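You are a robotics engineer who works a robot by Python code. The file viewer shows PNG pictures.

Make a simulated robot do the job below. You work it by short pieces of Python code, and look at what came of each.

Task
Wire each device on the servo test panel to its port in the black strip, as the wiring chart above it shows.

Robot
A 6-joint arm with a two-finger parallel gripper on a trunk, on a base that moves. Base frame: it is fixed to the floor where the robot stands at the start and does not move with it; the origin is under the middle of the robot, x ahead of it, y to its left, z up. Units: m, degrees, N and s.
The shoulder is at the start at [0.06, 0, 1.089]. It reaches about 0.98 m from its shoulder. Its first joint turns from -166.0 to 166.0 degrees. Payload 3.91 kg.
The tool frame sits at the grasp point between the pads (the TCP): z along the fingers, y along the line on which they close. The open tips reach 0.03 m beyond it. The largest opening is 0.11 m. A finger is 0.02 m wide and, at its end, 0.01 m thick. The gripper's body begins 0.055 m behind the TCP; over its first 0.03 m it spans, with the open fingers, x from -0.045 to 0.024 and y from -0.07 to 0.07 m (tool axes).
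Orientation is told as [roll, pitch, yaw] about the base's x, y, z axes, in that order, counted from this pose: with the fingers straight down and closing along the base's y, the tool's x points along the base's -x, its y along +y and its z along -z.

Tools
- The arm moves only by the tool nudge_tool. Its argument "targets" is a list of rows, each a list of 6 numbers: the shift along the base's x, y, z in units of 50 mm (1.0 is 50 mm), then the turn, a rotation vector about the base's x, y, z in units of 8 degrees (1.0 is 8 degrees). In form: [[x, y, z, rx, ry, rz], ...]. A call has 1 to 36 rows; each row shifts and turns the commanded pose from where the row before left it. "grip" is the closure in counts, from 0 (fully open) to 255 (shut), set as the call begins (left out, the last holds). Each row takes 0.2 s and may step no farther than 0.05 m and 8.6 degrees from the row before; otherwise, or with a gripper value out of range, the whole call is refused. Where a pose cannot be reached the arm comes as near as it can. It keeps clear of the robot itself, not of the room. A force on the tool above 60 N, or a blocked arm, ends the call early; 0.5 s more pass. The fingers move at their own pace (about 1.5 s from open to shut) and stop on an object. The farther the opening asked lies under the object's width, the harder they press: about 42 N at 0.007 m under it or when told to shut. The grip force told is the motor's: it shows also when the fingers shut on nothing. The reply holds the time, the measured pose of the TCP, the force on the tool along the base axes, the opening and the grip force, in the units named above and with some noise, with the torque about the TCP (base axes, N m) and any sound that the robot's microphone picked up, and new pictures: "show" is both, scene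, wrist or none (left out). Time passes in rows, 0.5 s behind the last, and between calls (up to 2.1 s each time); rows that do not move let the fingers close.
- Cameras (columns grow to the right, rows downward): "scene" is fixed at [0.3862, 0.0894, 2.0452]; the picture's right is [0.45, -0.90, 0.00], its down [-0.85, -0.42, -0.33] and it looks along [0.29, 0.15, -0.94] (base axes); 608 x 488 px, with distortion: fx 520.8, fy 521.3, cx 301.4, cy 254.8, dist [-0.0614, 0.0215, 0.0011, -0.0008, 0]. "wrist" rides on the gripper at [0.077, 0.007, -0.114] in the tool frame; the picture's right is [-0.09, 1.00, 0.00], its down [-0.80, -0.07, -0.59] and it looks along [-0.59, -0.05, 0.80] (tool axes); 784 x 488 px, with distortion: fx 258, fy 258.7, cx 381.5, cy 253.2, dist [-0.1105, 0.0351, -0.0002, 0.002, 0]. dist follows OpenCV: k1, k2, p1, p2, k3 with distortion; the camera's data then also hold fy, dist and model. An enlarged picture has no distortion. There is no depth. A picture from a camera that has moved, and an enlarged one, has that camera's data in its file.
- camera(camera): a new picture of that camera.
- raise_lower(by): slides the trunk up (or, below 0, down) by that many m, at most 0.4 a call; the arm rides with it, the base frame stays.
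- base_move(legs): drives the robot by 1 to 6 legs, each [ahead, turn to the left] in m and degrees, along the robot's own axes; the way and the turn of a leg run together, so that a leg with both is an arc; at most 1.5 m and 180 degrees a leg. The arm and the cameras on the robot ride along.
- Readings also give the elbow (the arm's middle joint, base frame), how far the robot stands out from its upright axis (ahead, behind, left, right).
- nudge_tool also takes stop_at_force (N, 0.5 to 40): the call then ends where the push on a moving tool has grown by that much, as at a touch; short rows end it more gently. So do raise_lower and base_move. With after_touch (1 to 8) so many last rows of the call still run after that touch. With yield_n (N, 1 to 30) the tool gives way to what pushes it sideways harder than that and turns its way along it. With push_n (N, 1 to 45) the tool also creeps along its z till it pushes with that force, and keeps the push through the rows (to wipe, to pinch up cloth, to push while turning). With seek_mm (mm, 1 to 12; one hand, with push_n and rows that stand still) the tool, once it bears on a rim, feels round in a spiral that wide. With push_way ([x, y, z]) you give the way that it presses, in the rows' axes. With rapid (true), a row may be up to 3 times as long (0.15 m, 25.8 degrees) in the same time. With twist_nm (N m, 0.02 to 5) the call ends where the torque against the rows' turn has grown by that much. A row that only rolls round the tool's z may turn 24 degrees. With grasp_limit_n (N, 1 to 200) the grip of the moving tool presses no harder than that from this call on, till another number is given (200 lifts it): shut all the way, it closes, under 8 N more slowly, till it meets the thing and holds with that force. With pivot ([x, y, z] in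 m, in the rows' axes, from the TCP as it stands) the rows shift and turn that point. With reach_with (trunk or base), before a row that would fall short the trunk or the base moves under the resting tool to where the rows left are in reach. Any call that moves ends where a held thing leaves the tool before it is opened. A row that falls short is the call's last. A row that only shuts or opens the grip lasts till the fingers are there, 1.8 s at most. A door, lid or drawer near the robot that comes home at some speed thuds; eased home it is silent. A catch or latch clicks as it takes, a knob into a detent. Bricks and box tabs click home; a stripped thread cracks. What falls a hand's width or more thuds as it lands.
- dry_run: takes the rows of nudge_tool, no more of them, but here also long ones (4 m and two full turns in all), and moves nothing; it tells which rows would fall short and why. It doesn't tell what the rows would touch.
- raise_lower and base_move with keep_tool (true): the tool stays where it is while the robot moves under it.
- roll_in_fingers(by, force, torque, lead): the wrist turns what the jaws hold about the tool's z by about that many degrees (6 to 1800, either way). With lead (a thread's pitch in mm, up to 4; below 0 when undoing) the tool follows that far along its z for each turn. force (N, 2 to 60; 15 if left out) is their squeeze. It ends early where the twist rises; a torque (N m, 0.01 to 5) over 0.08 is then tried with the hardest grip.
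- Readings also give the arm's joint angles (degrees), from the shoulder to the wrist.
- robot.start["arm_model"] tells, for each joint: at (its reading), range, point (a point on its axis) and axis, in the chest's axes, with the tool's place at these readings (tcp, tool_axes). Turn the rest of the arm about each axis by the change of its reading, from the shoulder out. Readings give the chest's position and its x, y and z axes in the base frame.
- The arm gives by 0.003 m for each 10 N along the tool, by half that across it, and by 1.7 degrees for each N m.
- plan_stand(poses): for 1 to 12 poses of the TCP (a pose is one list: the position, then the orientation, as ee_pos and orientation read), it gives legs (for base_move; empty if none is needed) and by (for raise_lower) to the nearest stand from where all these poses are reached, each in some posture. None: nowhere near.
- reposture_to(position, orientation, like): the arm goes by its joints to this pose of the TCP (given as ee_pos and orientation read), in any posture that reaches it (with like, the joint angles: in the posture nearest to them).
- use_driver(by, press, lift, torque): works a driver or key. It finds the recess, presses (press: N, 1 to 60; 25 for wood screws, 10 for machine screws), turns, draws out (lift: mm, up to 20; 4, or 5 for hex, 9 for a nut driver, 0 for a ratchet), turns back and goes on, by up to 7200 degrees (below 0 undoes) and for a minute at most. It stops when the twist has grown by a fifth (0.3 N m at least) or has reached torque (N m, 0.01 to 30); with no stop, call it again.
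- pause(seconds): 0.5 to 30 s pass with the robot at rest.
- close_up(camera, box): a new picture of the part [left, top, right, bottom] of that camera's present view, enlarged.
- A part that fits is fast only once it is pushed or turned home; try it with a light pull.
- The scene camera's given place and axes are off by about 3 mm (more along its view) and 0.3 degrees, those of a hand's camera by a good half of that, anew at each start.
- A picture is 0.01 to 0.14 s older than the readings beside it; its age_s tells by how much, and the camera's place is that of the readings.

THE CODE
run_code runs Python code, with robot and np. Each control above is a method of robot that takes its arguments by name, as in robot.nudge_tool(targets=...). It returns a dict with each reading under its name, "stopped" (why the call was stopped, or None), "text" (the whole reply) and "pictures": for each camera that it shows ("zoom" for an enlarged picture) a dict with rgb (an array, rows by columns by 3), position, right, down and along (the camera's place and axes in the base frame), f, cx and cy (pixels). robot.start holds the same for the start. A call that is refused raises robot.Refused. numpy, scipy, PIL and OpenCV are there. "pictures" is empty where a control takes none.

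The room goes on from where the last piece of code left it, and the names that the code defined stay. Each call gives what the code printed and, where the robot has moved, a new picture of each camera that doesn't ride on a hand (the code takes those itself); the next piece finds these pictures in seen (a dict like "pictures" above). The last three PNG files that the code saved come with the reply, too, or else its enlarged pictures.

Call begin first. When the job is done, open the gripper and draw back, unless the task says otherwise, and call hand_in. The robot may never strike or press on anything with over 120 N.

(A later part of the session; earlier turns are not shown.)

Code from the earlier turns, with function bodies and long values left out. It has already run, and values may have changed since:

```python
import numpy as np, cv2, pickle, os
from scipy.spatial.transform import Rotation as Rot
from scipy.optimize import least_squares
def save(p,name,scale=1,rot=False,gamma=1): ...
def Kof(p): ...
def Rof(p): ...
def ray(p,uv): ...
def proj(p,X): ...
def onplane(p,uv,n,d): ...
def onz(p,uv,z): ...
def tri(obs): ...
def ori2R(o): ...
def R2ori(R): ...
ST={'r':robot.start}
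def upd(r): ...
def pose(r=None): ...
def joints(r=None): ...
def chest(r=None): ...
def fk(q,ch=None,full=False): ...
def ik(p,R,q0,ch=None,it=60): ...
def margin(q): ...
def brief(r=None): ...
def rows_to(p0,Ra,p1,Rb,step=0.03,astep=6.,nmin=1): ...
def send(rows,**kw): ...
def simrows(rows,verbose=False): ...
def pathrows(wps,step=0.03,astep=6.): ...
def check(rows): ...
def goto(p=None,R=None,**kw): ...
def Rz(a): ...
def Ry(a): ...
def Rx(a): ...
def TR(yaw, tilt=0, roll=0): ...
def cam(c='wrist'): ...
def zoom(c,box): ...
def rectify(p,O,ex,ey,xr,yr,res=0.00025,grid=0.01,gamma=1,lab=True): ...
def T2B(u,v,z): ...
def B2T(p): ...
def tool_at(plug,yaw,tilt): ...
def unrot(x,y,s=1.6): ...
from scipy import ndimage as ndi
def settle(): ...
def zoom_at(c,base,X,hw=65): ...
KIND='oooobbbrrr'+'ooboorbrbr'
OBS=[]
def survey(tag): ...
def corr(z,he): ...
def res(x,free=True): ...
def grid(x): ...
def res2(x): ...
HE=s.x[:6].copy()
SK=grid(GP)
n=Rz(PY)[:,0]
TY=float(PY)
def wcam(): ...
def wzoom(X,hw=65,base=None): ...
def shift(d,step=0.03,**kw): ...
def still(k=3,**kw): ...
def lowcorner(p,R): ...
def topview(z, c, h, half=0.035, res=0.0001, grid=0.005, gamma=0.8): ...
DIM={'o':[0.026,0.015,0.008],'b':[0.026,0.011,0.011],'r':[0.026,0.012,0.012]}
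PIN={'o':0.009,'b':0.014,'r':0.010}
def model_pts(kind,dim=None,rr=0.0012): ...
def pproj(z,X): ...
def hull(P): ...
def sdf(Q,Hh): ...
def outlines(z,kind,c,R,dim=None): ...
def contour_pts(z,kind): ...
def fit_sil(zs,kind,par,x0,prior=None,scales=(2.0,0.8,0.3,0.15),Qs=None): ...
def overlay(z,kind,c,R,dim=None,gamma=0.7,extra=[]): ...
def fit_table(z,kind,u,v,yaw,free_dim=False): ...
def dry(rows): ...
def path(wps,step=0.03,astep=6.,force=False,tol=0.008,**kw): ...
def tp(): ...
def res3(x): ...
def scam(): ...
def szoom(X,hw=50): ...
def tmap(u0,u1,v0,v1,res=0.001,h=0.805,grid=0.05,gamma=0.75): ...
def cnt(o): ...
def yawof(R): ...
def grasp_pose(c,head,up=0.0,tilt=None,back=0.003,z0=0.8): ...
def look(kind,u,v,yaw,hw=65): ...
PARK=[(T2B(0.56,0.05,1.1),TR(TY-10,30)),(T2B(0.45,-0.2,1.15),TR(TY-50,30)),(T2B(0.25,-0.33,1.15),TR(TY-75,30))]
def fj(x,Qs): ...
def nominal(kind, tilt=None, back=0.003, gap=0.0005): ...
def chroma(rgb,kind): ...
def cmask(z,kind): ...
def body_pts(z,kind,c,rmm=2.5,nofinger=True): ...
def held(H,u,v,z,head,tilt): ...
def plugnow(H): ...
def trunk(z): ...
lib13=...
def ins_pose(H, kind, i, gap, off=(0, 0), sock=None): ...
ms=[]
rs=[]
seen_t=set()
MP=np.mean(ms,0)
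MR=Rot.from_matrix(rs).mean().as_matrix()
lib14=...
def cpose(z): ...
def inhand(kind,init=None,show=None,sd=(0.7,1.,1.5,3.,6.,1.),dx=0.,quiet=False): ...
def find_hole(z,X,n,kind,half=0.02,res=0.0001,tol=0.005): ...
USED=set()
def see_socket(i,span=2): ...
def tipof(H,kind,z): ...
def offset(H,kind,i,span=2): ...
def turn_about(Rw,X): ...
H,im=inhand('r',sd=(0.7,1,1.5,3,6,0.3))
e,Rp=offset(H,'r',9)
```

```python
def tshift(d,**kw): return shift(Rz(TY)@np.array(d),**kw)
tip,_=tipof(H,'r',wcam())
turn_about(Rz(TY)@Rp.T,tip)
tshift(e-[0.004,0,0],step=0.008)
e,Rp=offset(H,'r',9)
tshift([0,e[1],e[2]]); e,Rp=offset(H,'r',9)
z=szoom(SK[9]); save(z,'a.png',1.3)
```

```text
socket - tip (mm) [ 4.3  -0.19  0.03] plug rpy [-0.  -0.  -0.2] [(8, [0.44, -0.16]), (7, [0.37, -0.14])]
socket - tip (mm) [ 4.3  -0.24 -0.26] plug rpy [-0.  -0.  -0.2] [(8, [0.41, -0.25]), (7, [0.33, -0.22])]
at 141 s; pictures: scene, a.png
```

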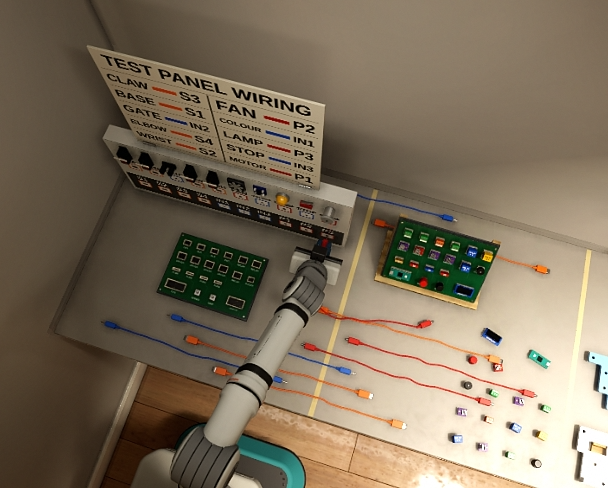

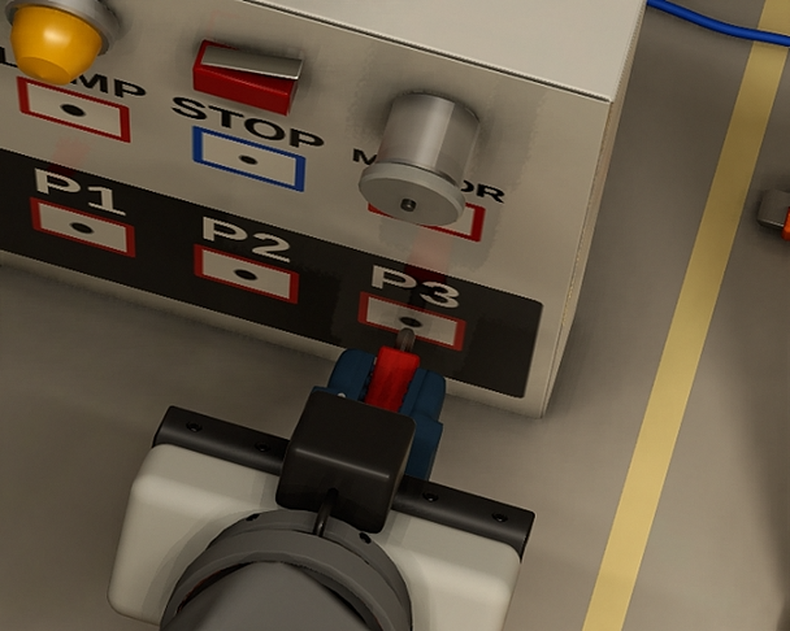

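```python
lib15=r'''
def tshift(d,**kw): return shift(Rz(TY)@np.array(d),**kw)
def extra(r):
    known=('clock','ee_pos','orientation','contact_force','wrist_torque','opening','finger_force','joint angles','elbow','trunk travel','robot x','stands out','chest','mean force','joints allow')
    return [l for l in r['text'].split('\n') if not l.startswith(known)]
def tstep(d,k=3):
    r=send([list(np.r_[Rz(TY)@np.array(d)/0.05,0,0,0])]+[[0]*6]*k); ex=extra(r)
    r=settle(); return B2T(np.array(r['mean force'])),ex+extra(r)
'''
exec(lib15)
p0=tp(); gap=e[0]; tot=0
for k in range(14):
    d=0.003 if k==0 else 0.0015
    F,ex=tstep([d,0,0]); tot+=d
    print('cmd depth %.1f'%((tot-gap)*1000),'meas',((tp()-p0-[gap,0,0])*1000).round(1),'F',F.round(1),ST['r']['wrist_torque'],ex)
    if F[0]<-14: break
z=szoom(SK[9]); save(z,'a.png',1.3)
```

```text
cmd depth -1.3 meas [-2.7  0.6 -0.2] F [-0.4  0.5  1.1] [0.01, 0.0, 0.04] []
cmd depth 0.2 meas [-1.2  0.7 -0.1] F [-1.4  1.7  0.4] [0.05, 0.02, 0.07] []
cmd depth 1.7 meas [ 0.4 -0.1  0.6] F [-3.  2.  0.] [0.07, 0.06, 0.06] []
cmd depth 3.2 meas [-0.2  0.5  1.2] F [-4.4  1.5 -0.1] [0.02, 0.11, 0.08] []
cmd depth 4.7 meas [0.9 1.2 1.3] F [-6.3  1.3 -0.4] [0.0, 0.12, 0.05] []
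cmd depth 6.2 meas [1.9 0.1 1.4] F [-7.8  0.7 -0.7] [0.03, 0.21, 0.04] []
cmd depth 7.7 meas [3.9 1.2 0.7] F [-10.    2.5  -0.7] [0.0, 0.25, 0.06] []
cmd depth 9.2 meas [5.5 0.2 1.1] F [-8.2  2.  -0.4] [0.0, 0.22, 0.11] []
cmd depth 10.7 meas [6.  1.1 0.3] F [-8.2  1.2 -0.3] [-0.03, 0.2, 0.0] ['heard: snap']
cmd depth 12.2 meas [7.  0.5 1.1] F [-9.5  0.7 -0.9] [-0.01, 0.22, 0.04] []
cmd depth 13.7 meas [7.1 0.3 1.2] F [-14.6   2.   -1.6] [0.01, 0.28, 0.07] []
at 157 s; pictures: scene, a.png
```

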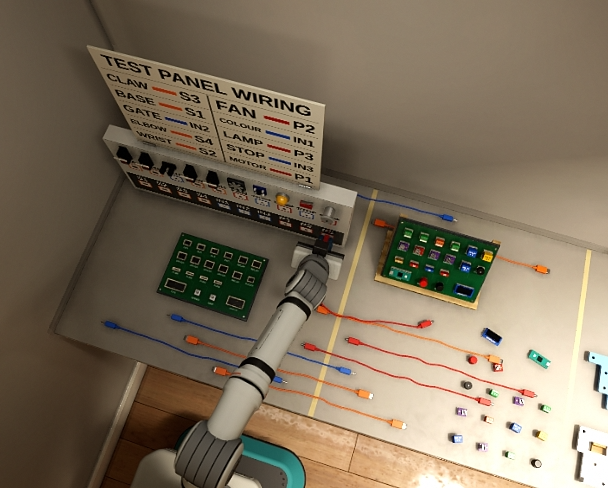

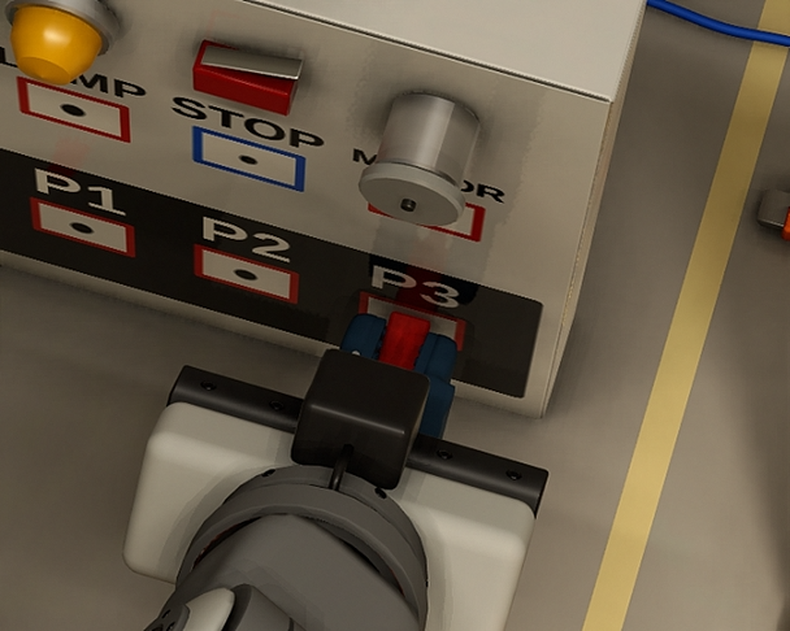

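```python
for d in (-0.004,-0.001):
    F,ex=tstep([d,0,0]); print(F.round(1),ex)
F,ex=tstep([0.0012,0,0]); print(F.round(1),ex)
r=still(1,grip=cnt(0.024)); r=still(3); brief()
tshift([-0.02,0,0.02],step=0.01); USED.add(9)
tshift([-0.03,0,0.04],step=0.02); settle()
save(wzoom(SK[9]-n*0.02,hw=80),'a.png',rot=True,gamma=0.7)
path([(T2B(0.66,0.0,1.0),TR(TY+20,45))]); 
save(szoom(SK[9]),'b.png',1.3); settle(); save(wcam(),'c.png',1.3,rot=True)
```

```text
[-5.9  1.3 -0.3] []
[-2.9  0.  -0.2] []
[-6.   1.4 -0.2] []
t 162.4 p [0.7949, 0.2382, 0.8775] o [0.9, -49.8, 9.2] F [0.2, 0.1, -0.5] T [0.03, -0.03, 0.01] open 0.0239 0.0 q [  9.7  20.7  91.1  24.   20.5 -28.8] STOP: None
   | mean force: [0.07, -0.09, -0.03]
   | joints allow a turn about the tool's z of: [200.0, -140.0]
at 167 s; pictures: scene, a.png, b.png, c.png
```

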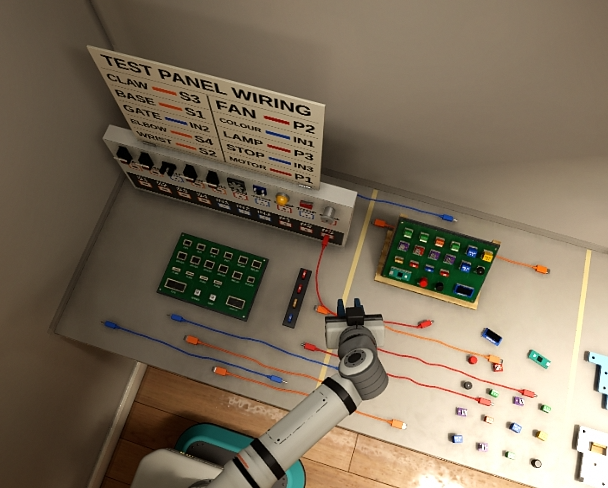

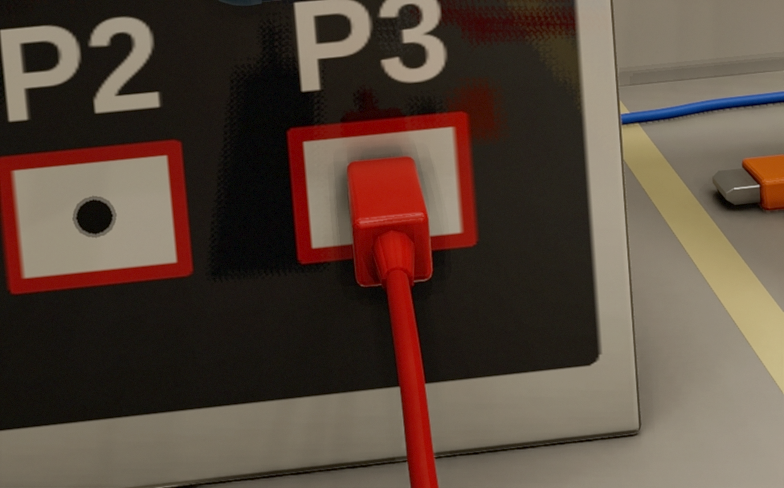

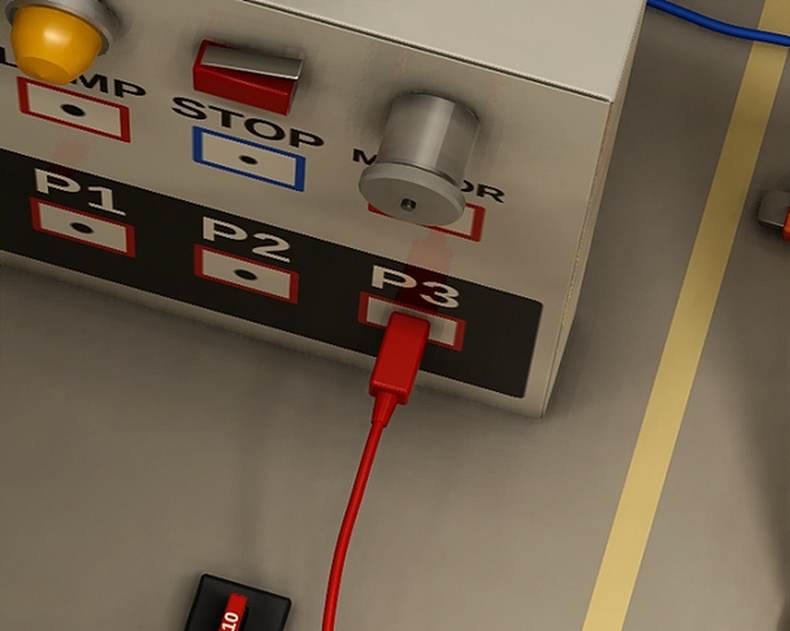

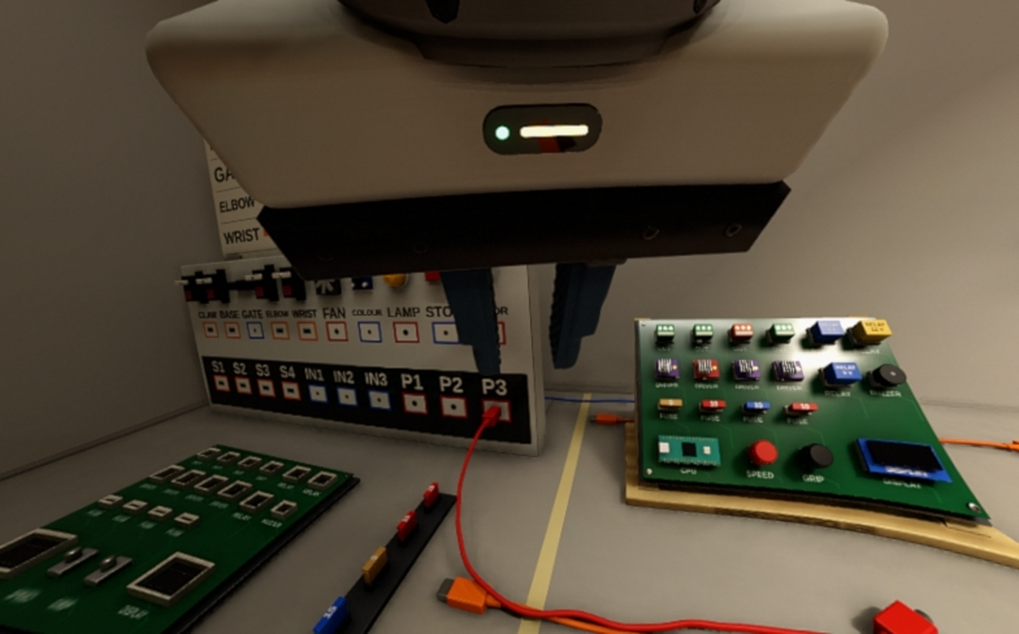

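```python
lib16=r'''
def hover(kind,u,v,yaw,via=[],head=None,up=0.06,tilt=None):
    head=yaw if head is None else head
    path(via+[grasp_pose(T2B(u,v,0),head,up,tilt)],grip=cnt(DIM[kind][1]+0.016))
    z,c,R=look(kind,u,v,yaw)
    pc,Rc=cpose(z)
    return dict(kind=kind,c=c,yaw=yaw+((yawof(R)-yaw+180)%360-180),pc=pc,Rc=Rc,im=overlay(z,kind,c,R),z=z)
def descend(h,head=None,tilt=None,gap=0.009,back=0.003,z0=0.8):
    kind=h['kind']; head=h['yaw'] if head is None else head
    pg,Rg=grasp_pose(h['c'],head,0.016,tilt,back,z0)
    send(rows_to(h['pc'],h['Rc'],pg,Rg,0.012,3),grip=cnt(DIM[kind][1]+gap))
    settle(); z=wzoom(h['c']); pc,Rc=cpose(z); pg[2]=pc[2]
    # lateral touch-up from the nearer view
    ct=B2T(h['c']); d=pg-pc
    try:
        c2,R2,_,ni,rms=fit_table(z,kind,ct[0],ct[1],h['yaw']); l=Rz(TY+head)[:,1]
        if z0==0.8 and ni>40 and abs((c2-h['c'])@l)<0.004: d=d+l*((c2-h['c'])@l)
    except Exception as ex: print(ex)
    send(rows_to(pc,Rc,pc+d,Rg,0.012,3))
    r=shift([0,0,-0.020],step=0.002,stop_at_force=3.0); zl=lowcorner(*pose())[2]
    r=settle(); Fz=r['mean force'][2]
    print('touch at %.4f'%zl,'F',r['mean force'])
    if zl>z0+0.003: raise RuntimeError('touched early')
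    shift([0,0,0.0005+max(Fz,0)*0.0003])
def grab(kind,lift=0.03,init=None):
    still(1,grip=255); r=still(3)
    print('open',r['opening'],'F',r['mean force'])
    shift([0,0,lift],step=0.01)
    return inhand(kind,init,sd=(0.7,1,1.5,3,6,0.3))
def line_up(H,kind,i,span=2):
    e,Rp=offset(H,kind,i,span)
    if e is None: raise RuntimeError('no hole seen')
    tip,_=tipof(H,kind,wcam())
    p,R=pose(); Rw=Rz(TY)@Rp.T
    send(rows_to(p,R,tip+Rw@(p-tip)+Rz(TY)@(e-[0.012,0,0]),Rw@R,0.008,2))
    e2,Rp=offset(H,kind,i,span)
    if e2 is None: e2=np.array([0.012,0,0])
    tshift(e2-[0.003,0,0],step=0.005)
    e3,Rp=offset(H,kind,i,span)
    if e3 is None: return 0.003
    if np.abs(e3[1:]).max()>0.0003: tshift([0,e3[1],e3[2]])
    return e3[0]
def push_in(kind,gap,fmax=19):
    tot=0; snap=False; log=[]; last=0; steep=0
    steps=[gap+0.001]+[0.002]*20
    for d in steps:
        F,ex=tstep([d,0,0],2); tot+=d; dep=(tot-gap)*1000
        log.append('%.0f:%.1f%s'%(dep,-F[0],'*' if ex else ''))
        if ex: print(ex)
        snap|=any('snap' in x or 'click' in x for x in ex)
        est=dep+F[0]/3.0
        if -F[0]>fmax or (snap and -F[0]>13 and -F[0]-last>3.5) or (est<2.0 and -F[0]>10): break
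        last=-F[0]
    print(' '.join(log),'| F',F.round(1),'est depth %.1f'%est,'snap',snap)
    return snap,F,est
def let_go(kind,i,F,back=(-0.05,0,0.06)):
    # unload, pull lightly, release
    for k in range(6):
        if F[0]>1.5: break
        F,ex=tstep([max(-0.005,(F[0]-2.2)/3.3*1e-3),0,0],2)
        if ex: print(ex)
    print('pull',F.round(1))
    F,ex=tstep([0.0015,0,0],2)
    still(1,grip=cnt(DIM[kind][1]+0.010)); still(2)
    tshift([-0.015,0,0.02],step=0.01); USED.add(i)
    tshift(np.array(back)-[-0.015,0,0.02],step=0.02); settle()
    z=wzoom(SK[i]-n*0.015,hw=65); pc=SK[i]-n*0.013
    return overlay(z,kind,pc,Rz(TY))
'''
exec(lib16)
h=hover('b',0.565,0.393,90,via=[(T2B(0.62,0.25,1.0),TR(TY+60,50))]); save(h['im'],'a.png'); brief(); save(wcam(),'b.png',1.3,rot=True)
```

```text
plug [0.5638 0.3919 0.805 ] yaw 89.9 194 0.100
t 171.0 p [0.4956, 0.4662, 0.8898] o [0.5, -49.6, 99.6] F [0.3, -0.4, -0.2] T [0.0, -0.01, -0.02] open 0.0275 0.1 q [  -3.9    5.5  109.7   53.2   71.8 -107.6] STOP: None
   | mean force: [0.15, 0.25, 0.24]
at 171 s; pictures: scene, a.png, b.png
```

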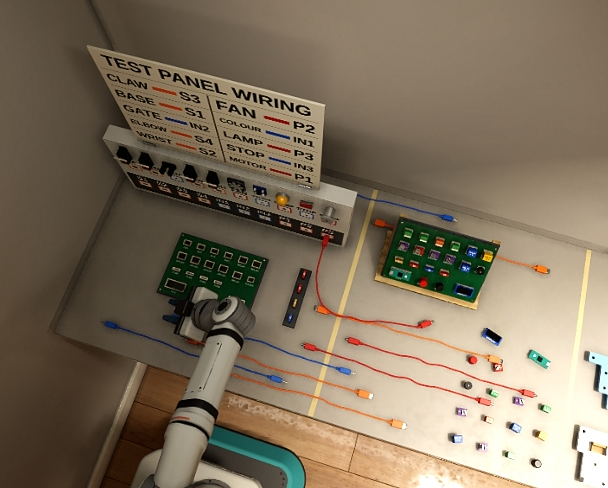

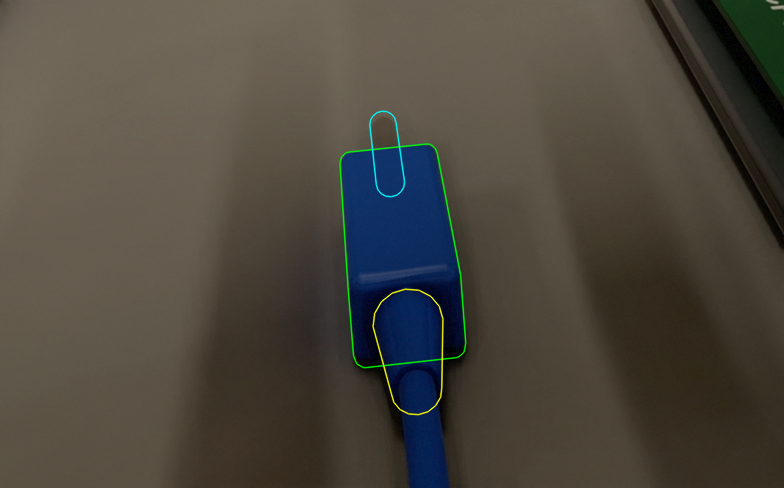

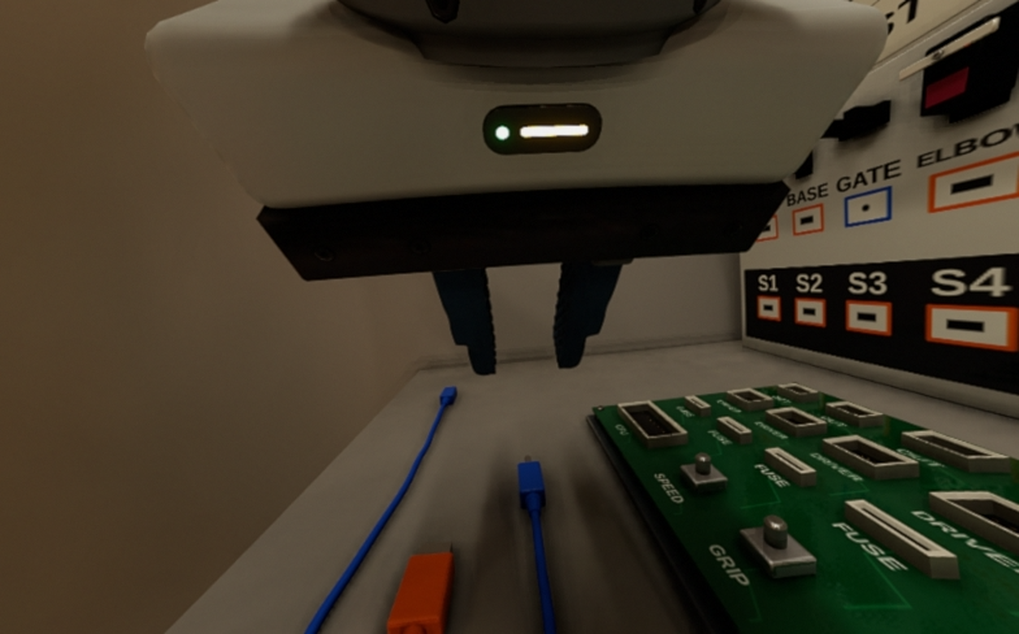

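```python
descend(h); z=wzoom(h['c']); a=overlay(z,'b',h['c'],Rz(TY+h['yaw']))
H,im=grab('b'); save(np.hstack([a,im]),'a.png')
```

```text
touch at 0.8012 F [0.35, 0.1, 0.9]
open 0.0108 F [-0.16, 0.18, 0.54]
in hand: d(mm) [0.7  0.26 1.08] rpy [ 0.2  0.9 -0.1] inl 125/149 0.136 open 0.0108 42.1
at 180 s; pictures: scene, a.png
```

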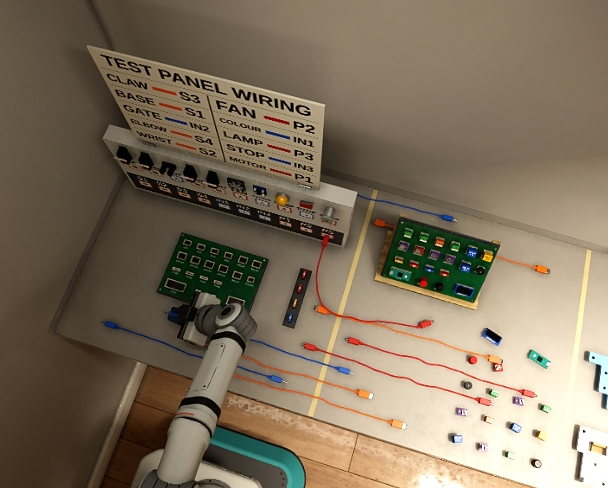

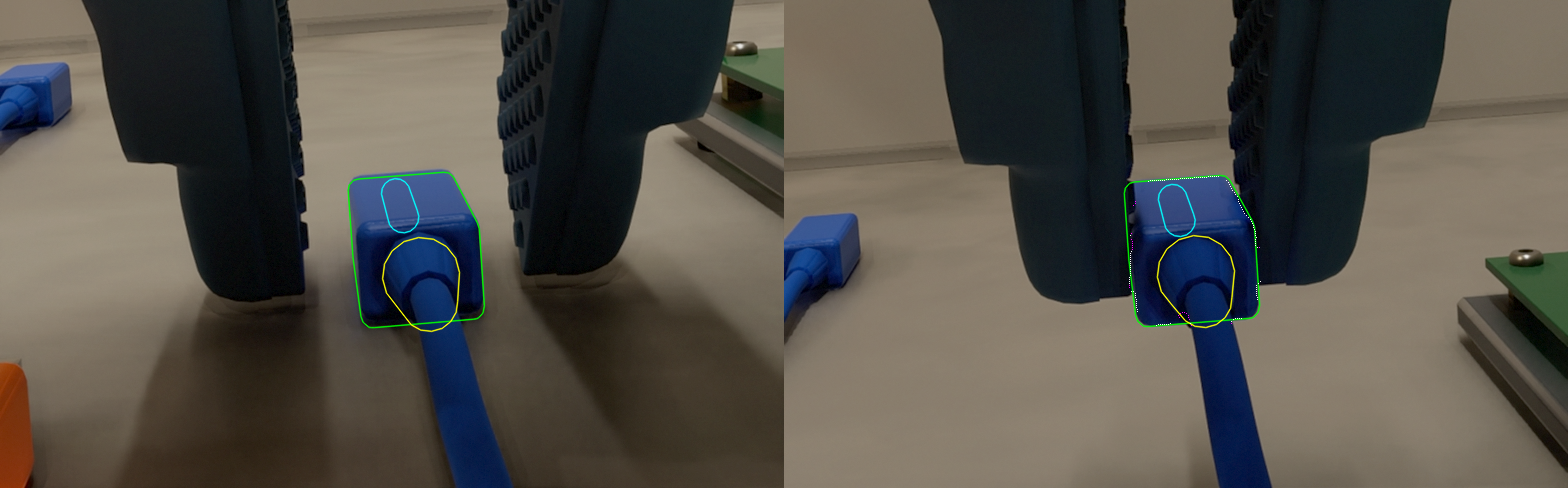

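```python
path([held(H,0.565,0.40,0.92,90,50),held(H,0.57,0.47,1.0,80,50)],step=0.015,astep=4)
a=tmap(0.44,0.9,-0.1,0.6,res=0.001)
path([held(H,0.66,0.34,1.0,35,50),held(H,0.75,0.27,0.93,5,50),ins_pose(H,'b',6,0.03,(0,-0.002))],step=0.015,astep=4)
H,im=inhand('b',H,sd=(0.5,1,1.5,3,6,0.3)); save(im,'b.png'); save(np.hstack([a,tmap(0.44,0.9,-0.1,0.6,res=0.001)]),'a.png')
```

```text
in hand: d(mm) [ 0.35 -0.08 -0.23] rpy [-2.2 -0.2 -0.3] inl 90/107 0.130 open 0.0108 42.0
at 190 s; pictures: scene, b.png, a.png
```

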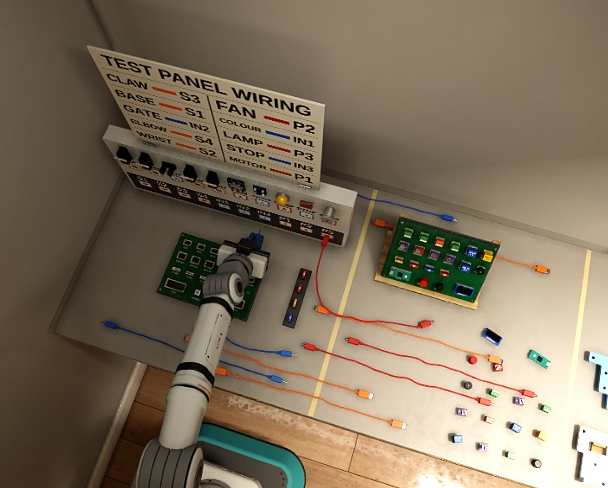

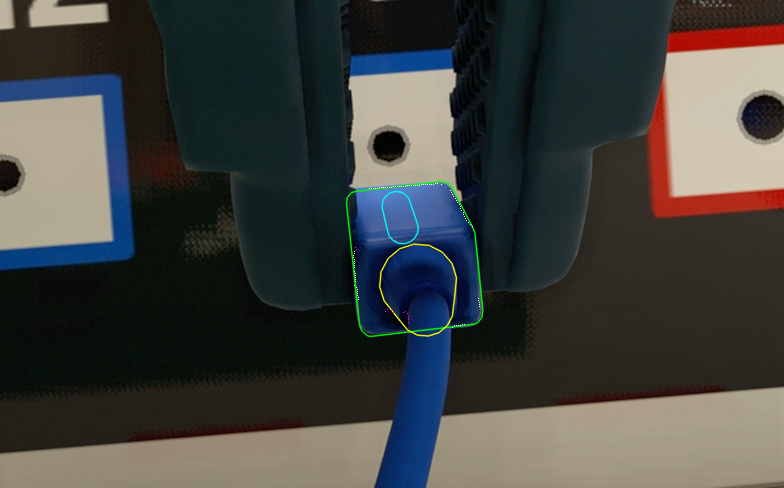

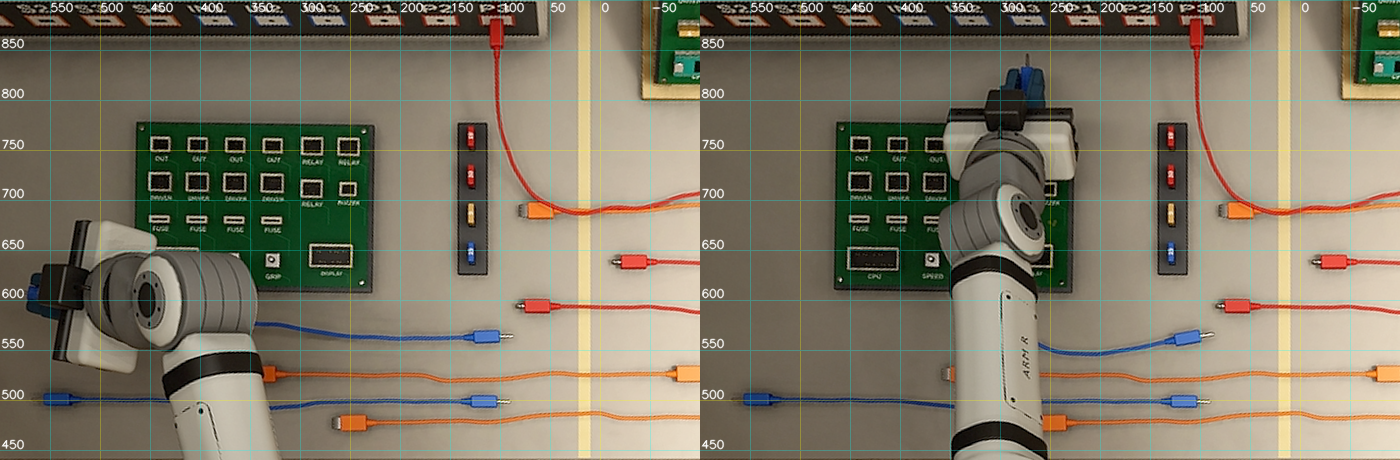

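```python
SD=(0.5,0.6,1.5,0.8,6,0.3)
H,im=inhand('b',sd=SD)
gap=line_up(H,'b',6); snap,F,est=push_in('b',gap)
save(szoom(SK[6]),'a.png',1.2)
```

```text
in hand: d(mm) [0.38 0.2  1.06] rpy [-0.3  1.  -0.3] inl 95/124 0.132 open 0.0108 41.5
socket - tip (mm) [31.15 -0.81  2.76] plug rpy [-0.3  0.2 -0. ] [(6, [-0.74, 0.09]), (7, [-0.84, 0.14]), (5, [-0.57, 0.13])]
socket - tip (mm) [11.45 -0.23  0.12] plug rpy [-0.2 -0.2 -0. ] [(7, [0.89, 0.36]), (5, [1.23, 0.43]), (4, [1.37, 0.53])]
socket - tip (mm) [2.82 0.01 0.13] plug rpy [-0.1 -0.3 -0. ] [(7, [1.07, 1.38]), (5, [0.85, 1.54]), (4, [0.68, 1.65])]
['heard: snap']
1:0.3 3:1.3 5:3.1 7:2.7 9:4.3 11:6.5 13:8.9 15:7.9* 17:8.8 19:12.6 21:17.2 | F [-17.2  -0.2  -1.6] est depth 15.3 snap True
at 207 s; pictures: scene, a.png
```

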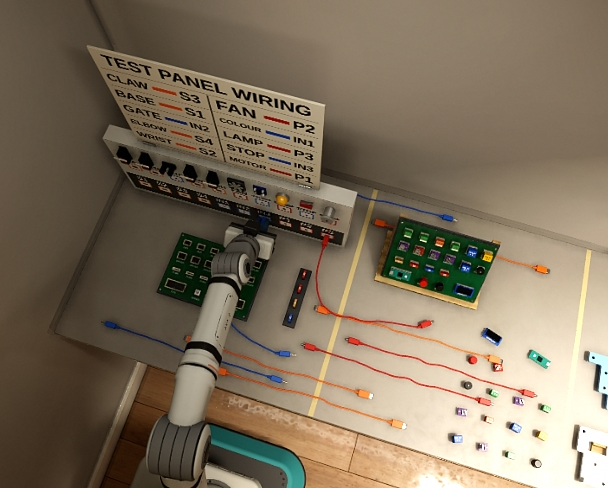

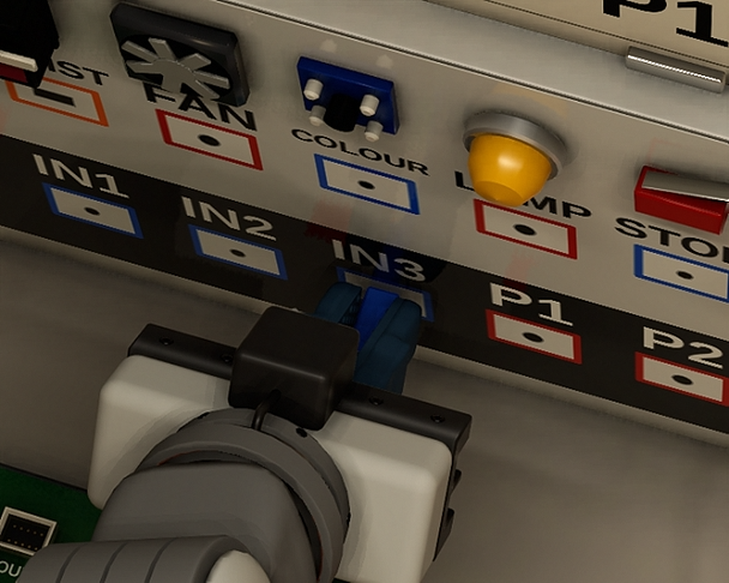

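```python
a=let_go('b',6,F)
h=hover('r',0.593,0.062,90,via=[(T2B(0.70,0.2,1.0),TR(TY+40,50)),(T2B(0.62,0.08,0.97),TR(TY+85,50))]); brief()
save(np.hstack([a,h['im']]),'a.png'); save(wcam(),'b.png',1.3,rot=True)
```

```text
pull [1.8 0.7 0.8]
plug [0.5918 0.0617 0.8059] yaw 89.5 213 0.091
t 218.7 p [0.576, 0.1449, 0.8867] o [0.1, -50.5, 99.9] F [0.1, 0.5, -0.2] T [-0.02, 0.02, -0.01] open 0.0287 0.1 q [  33.7   22.    87.9   40.4  101.1 -127.7] STOP: None
   | mean force: [-0.23, -0.05, 0.14]
at 219 s; pictures: scene, a.png, b.png
```

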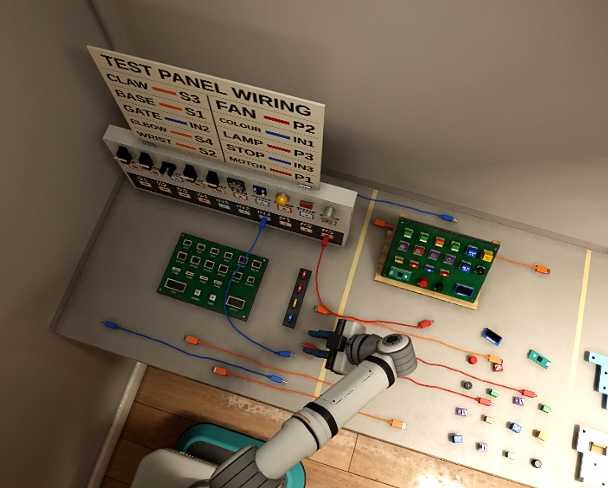

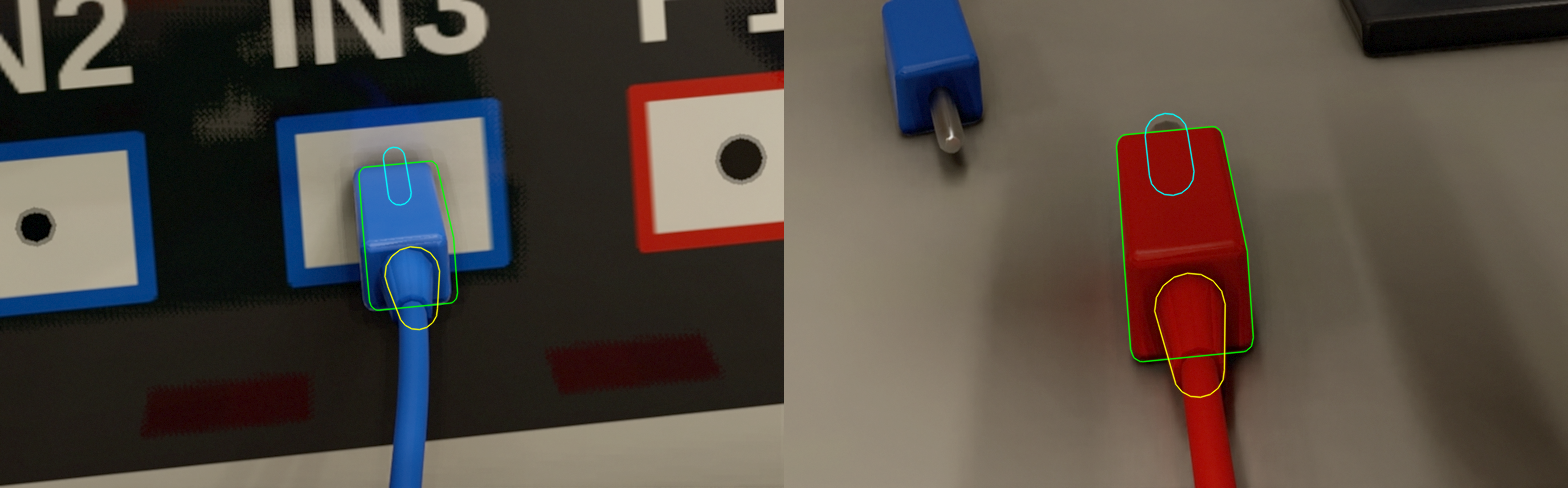

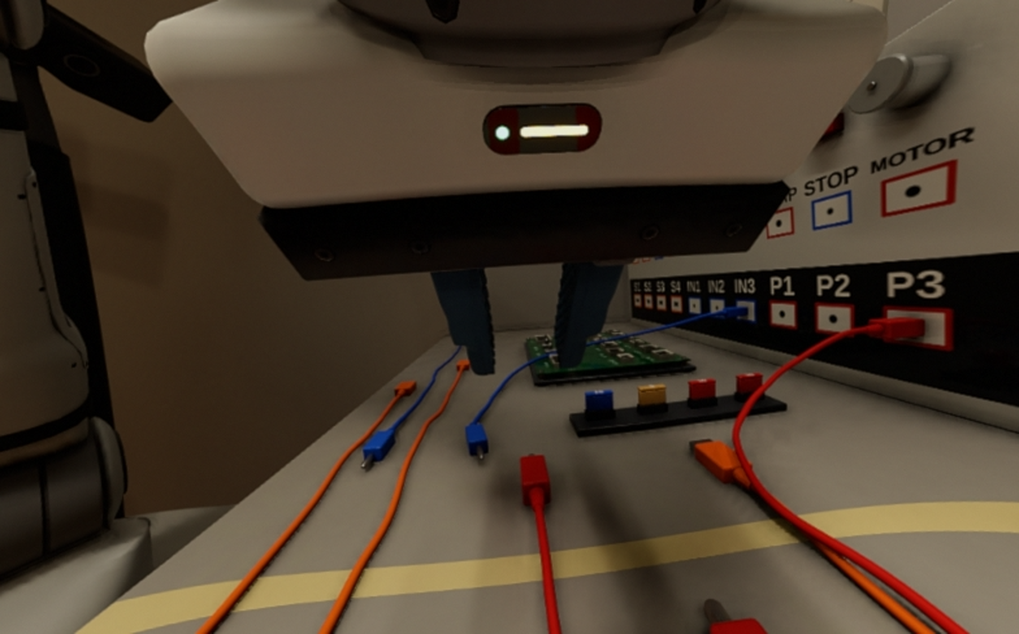

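```python
descend(h); H,im=grab('r')
path([held(H,0.589,0.09,0.88,90,50),held(H,0.587,0.22,0.92,90,50)],step=0.012,astep=4)
a=tmap(0.44,0.9,-0.55,0.15,res=0.001)
path([held(H,0.59,0.37,1.0,80,50)],step=0.015,astep=4)
path([held(H,0.68,0.26,1.0,35,50),held(H,0.76,0.21,0.93,5,50),ins_pose(H,'r',7,0.03,(0,-0.002))],step=0.015,astep=4)
H,im=inhand('r',sd=SD); save(im,'b.png'); save(np.hstack([a,tmap(0.44,0.9,-0.3,0.4,res=0.001)]),'a.png')
```

```text
touch at 0.8000 F [-0.38, 0.18, 0.79]
open 0.0114 F [-0.14, 0.0, -0.12]
in hand: d(mm) [0.66 0.22 1.29] rpy [ 0.6 -0.1 -0.3] inl 158/187 0.068 open 0.0114 42.3
in hand: d(mm) [0.32 0.29 1.24] rpy [-0.3 -0.1 -0.2] inl 133/148 0.083 open 0.0117 42.4
at 240 s; pictures: scene, b.png, a.png
```

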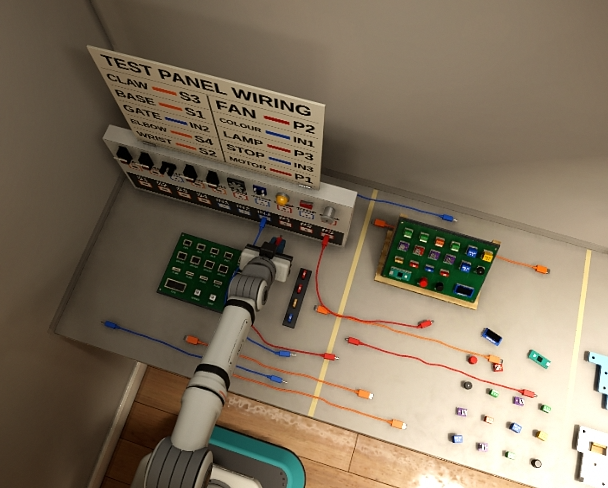

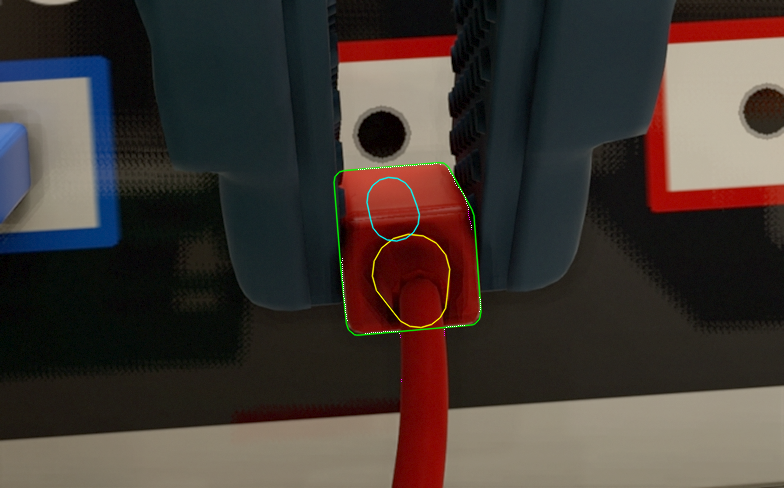

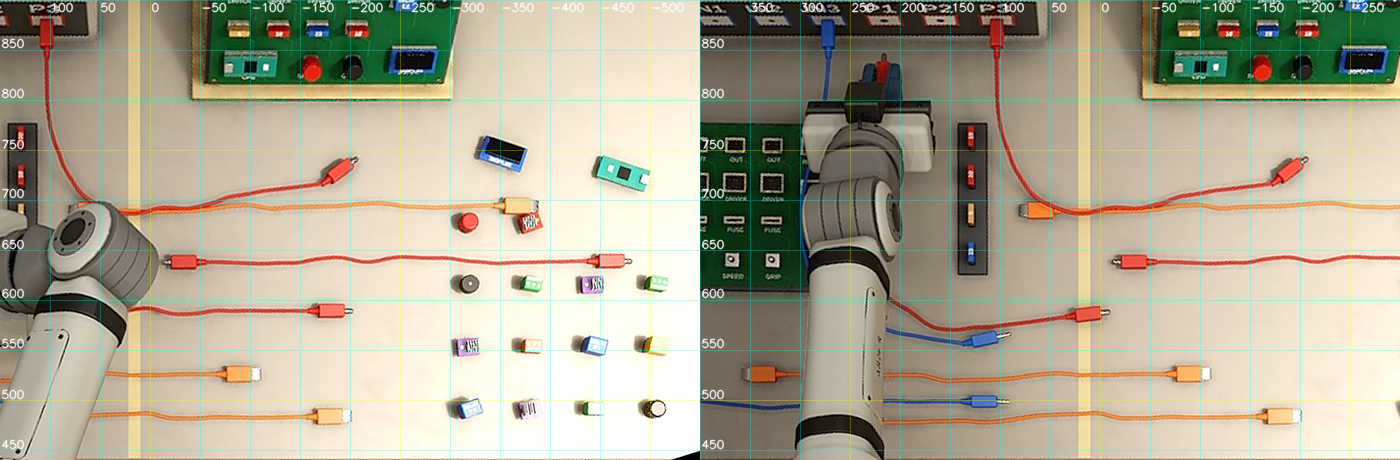

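```python
def insert(H,kind,i,span=2):
    gap=line_up(H,kind,i,span); snap,F,est=push_in(kind,gap)
    if not snap: 
        save(szoom(SK[i]),'fail.png',1.2); globals()['FLAST']=F
        raise RuntimeError('no snap')
    return let_go(kind,i,F)
a=insert(H,'r',7)
h=hover('r',0.638,-0.033,90,via=[(T2B(0.70,0.12,1.0),TR(TY+40,50)),(T2B(0.65,0.0,0.97),TR(TY+85,50))]); brief()
save(np.hstack([a,h['im']]),'a.png')
```

```text
socket - tip (mm) [30.46 -0.78  2.99] plug rpy [-1.4  0.2 -0.1] [(7, [0.22, -0.99]), (8, [0.22, -0.88]), (5, [0.28, -1.17])]
socket - tip (mm) [12.02  0.26 -0.49] plug rpy [ 0.4  0.2 -0.1] [(8, [0.56, 0.56]), (5, [0.35, 0.54])]
socket - tip (mm) [ 2.95 -0.17  0.4 ] plug rpy [ 0.5  0.3 -0.2] [(8, [-0.57, 0.42]), (5, [-1.07, 0.69])]
['heard: snap']
1:0.1 3:2.4 5:4.5 7:6.6 9:9.3 11:7.8 13:8.2* 15:13.2 | F [-13.2  -1.1   0.3] est depth 10.6 snap True
pull [2.4 1.1 1.5]
plug [ 0.6361 -0.0347  0.8059] yaw 90.5 198 0.133
t 266.1 p [0.6382, 0.0565, 0.8872] o [-0.1, -50.2, 100.1] F [0.4, -0.8, 0.8] T [-0.01, 0.02, 0.01] open 0.029 0.1 q [  38.5   36.7   63.9   39.7  110.9 -125.3] STOP: None
   | mean force: [-0.17, -0.03, 0.26]
at 266 s; pictures: scene, a.png
```

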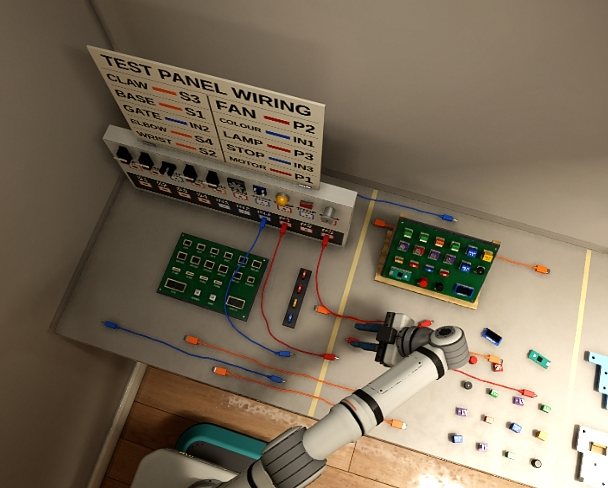

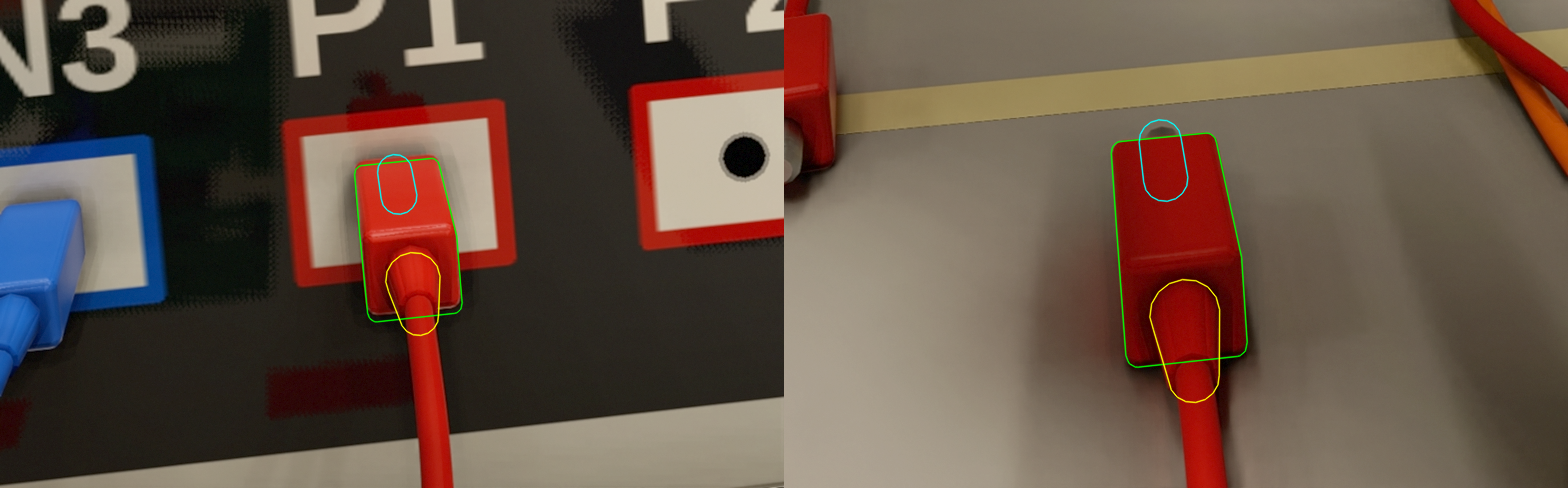

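```python
descend(h); H,im=grab('r')
path([held(H,0.643,0.0,0.89,90,50),held(H,0.645,0.14,0.94,90,50)],step=0.012,astep=4)
a=tmap(0.44,0.9,-0.55,0.15,res=0.001)
path([held(H,0.63,0.28,1.0,80,50)],step=0.015,astep=4)
path([held(H,0.70,0.19,1.0,35,50),held(H,0.77,0.155,0.93,5,50),ins_pose(H,'r',8,0.03,(0,-0.002))],step=0.015,astep=4)
H,im=inhand('r',sd=SD); save(im,'b.png'); save(np.hstack([a,tmap(0.44,0.9,-0.3,0.4,res=0.001)]),'a.png')
```

```text
touch at 0.7998 F [-0.25, 0.32, 1.21]
open 0.0115 F [0.16, 0.02, 0.49]
in hand: d(mm) [0.32 0.19 1.2 ] rpy [-0.4 -0.3 -0. ] inl 150/175 0.065 open 0.0115 41.9
in hand: d(mm) [0.11 0.26 1.14] rpy [-0.3 -0.3  0.1] inl 102/107 0.057 open 0.0115 42.0
at 288 s; pictures: scene, b.png, a.png
```

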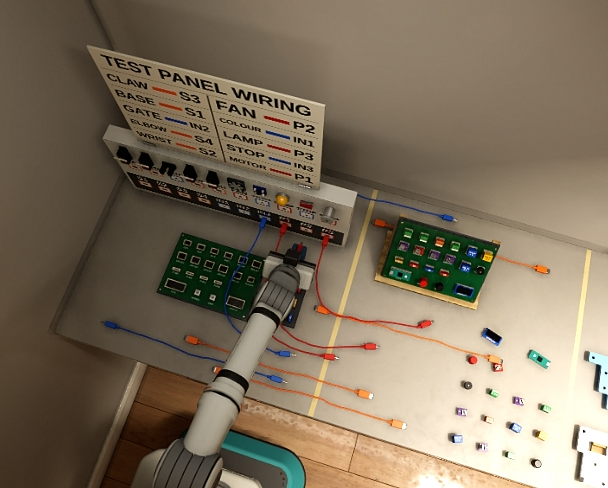

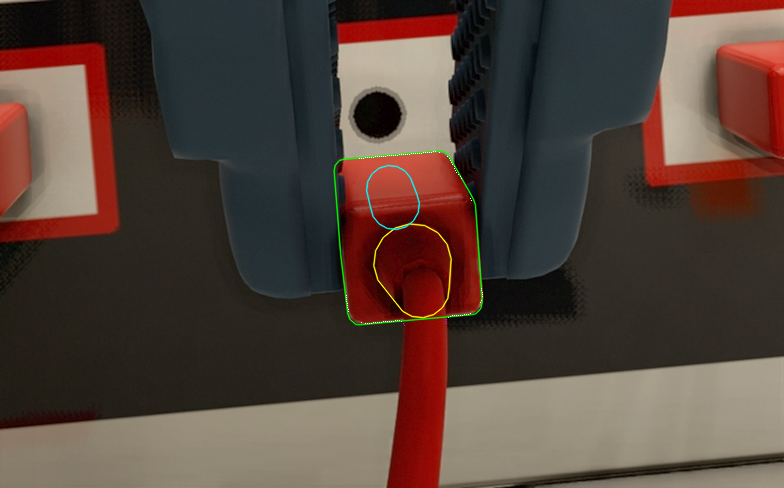

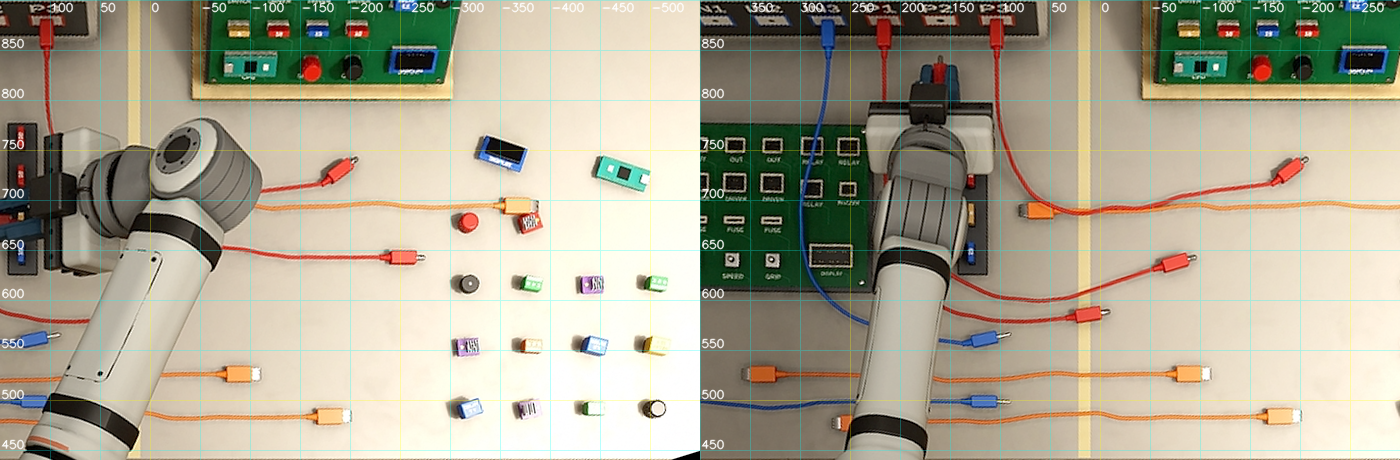

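```python
a=insert(H,'r',8,span=4); save(a,'a.png')
path([(T2B(0.68,0.1,1.05),TR(TY,40))]+PARK[1:]); 
save(tmap(0.42,0.95,-0.3,0.7,res=0.0008),'b.png')
```

```text
socket - tip (mm) [31.37 -0.57  4.05] plug rpy [-0.  -0.1 -0.1] [(8, [0.58, -0.12]), (5, [0.83, -0.01]), (4, [0.87, 0.02])]
socket - tip (mm) [11.81  0.49 -0.95] plug rpy [-0.  -0.2 -0.1] [(5, [0.28, 1.03]), (4, [0.21, 1.07])]
socket - tip (mm) [2.84 0.46 0.73] plug rpy [ 0.1 -0.1 -0.1] [(5, [1.25, -0.18]), (4, [1.52, -0.03])]
['heard: snap']
1:0.9 3:2.2 5:4.5 7:7.0 9:9.3 11:8.1 13:8.2* 15:13.6 | F [-13.6  -1.3  -0.9] est depth 10.5 snap True
pull [ 1.8 -1.5 -2.3]
at 317 s; pictures: scene, a.png, b.png
```

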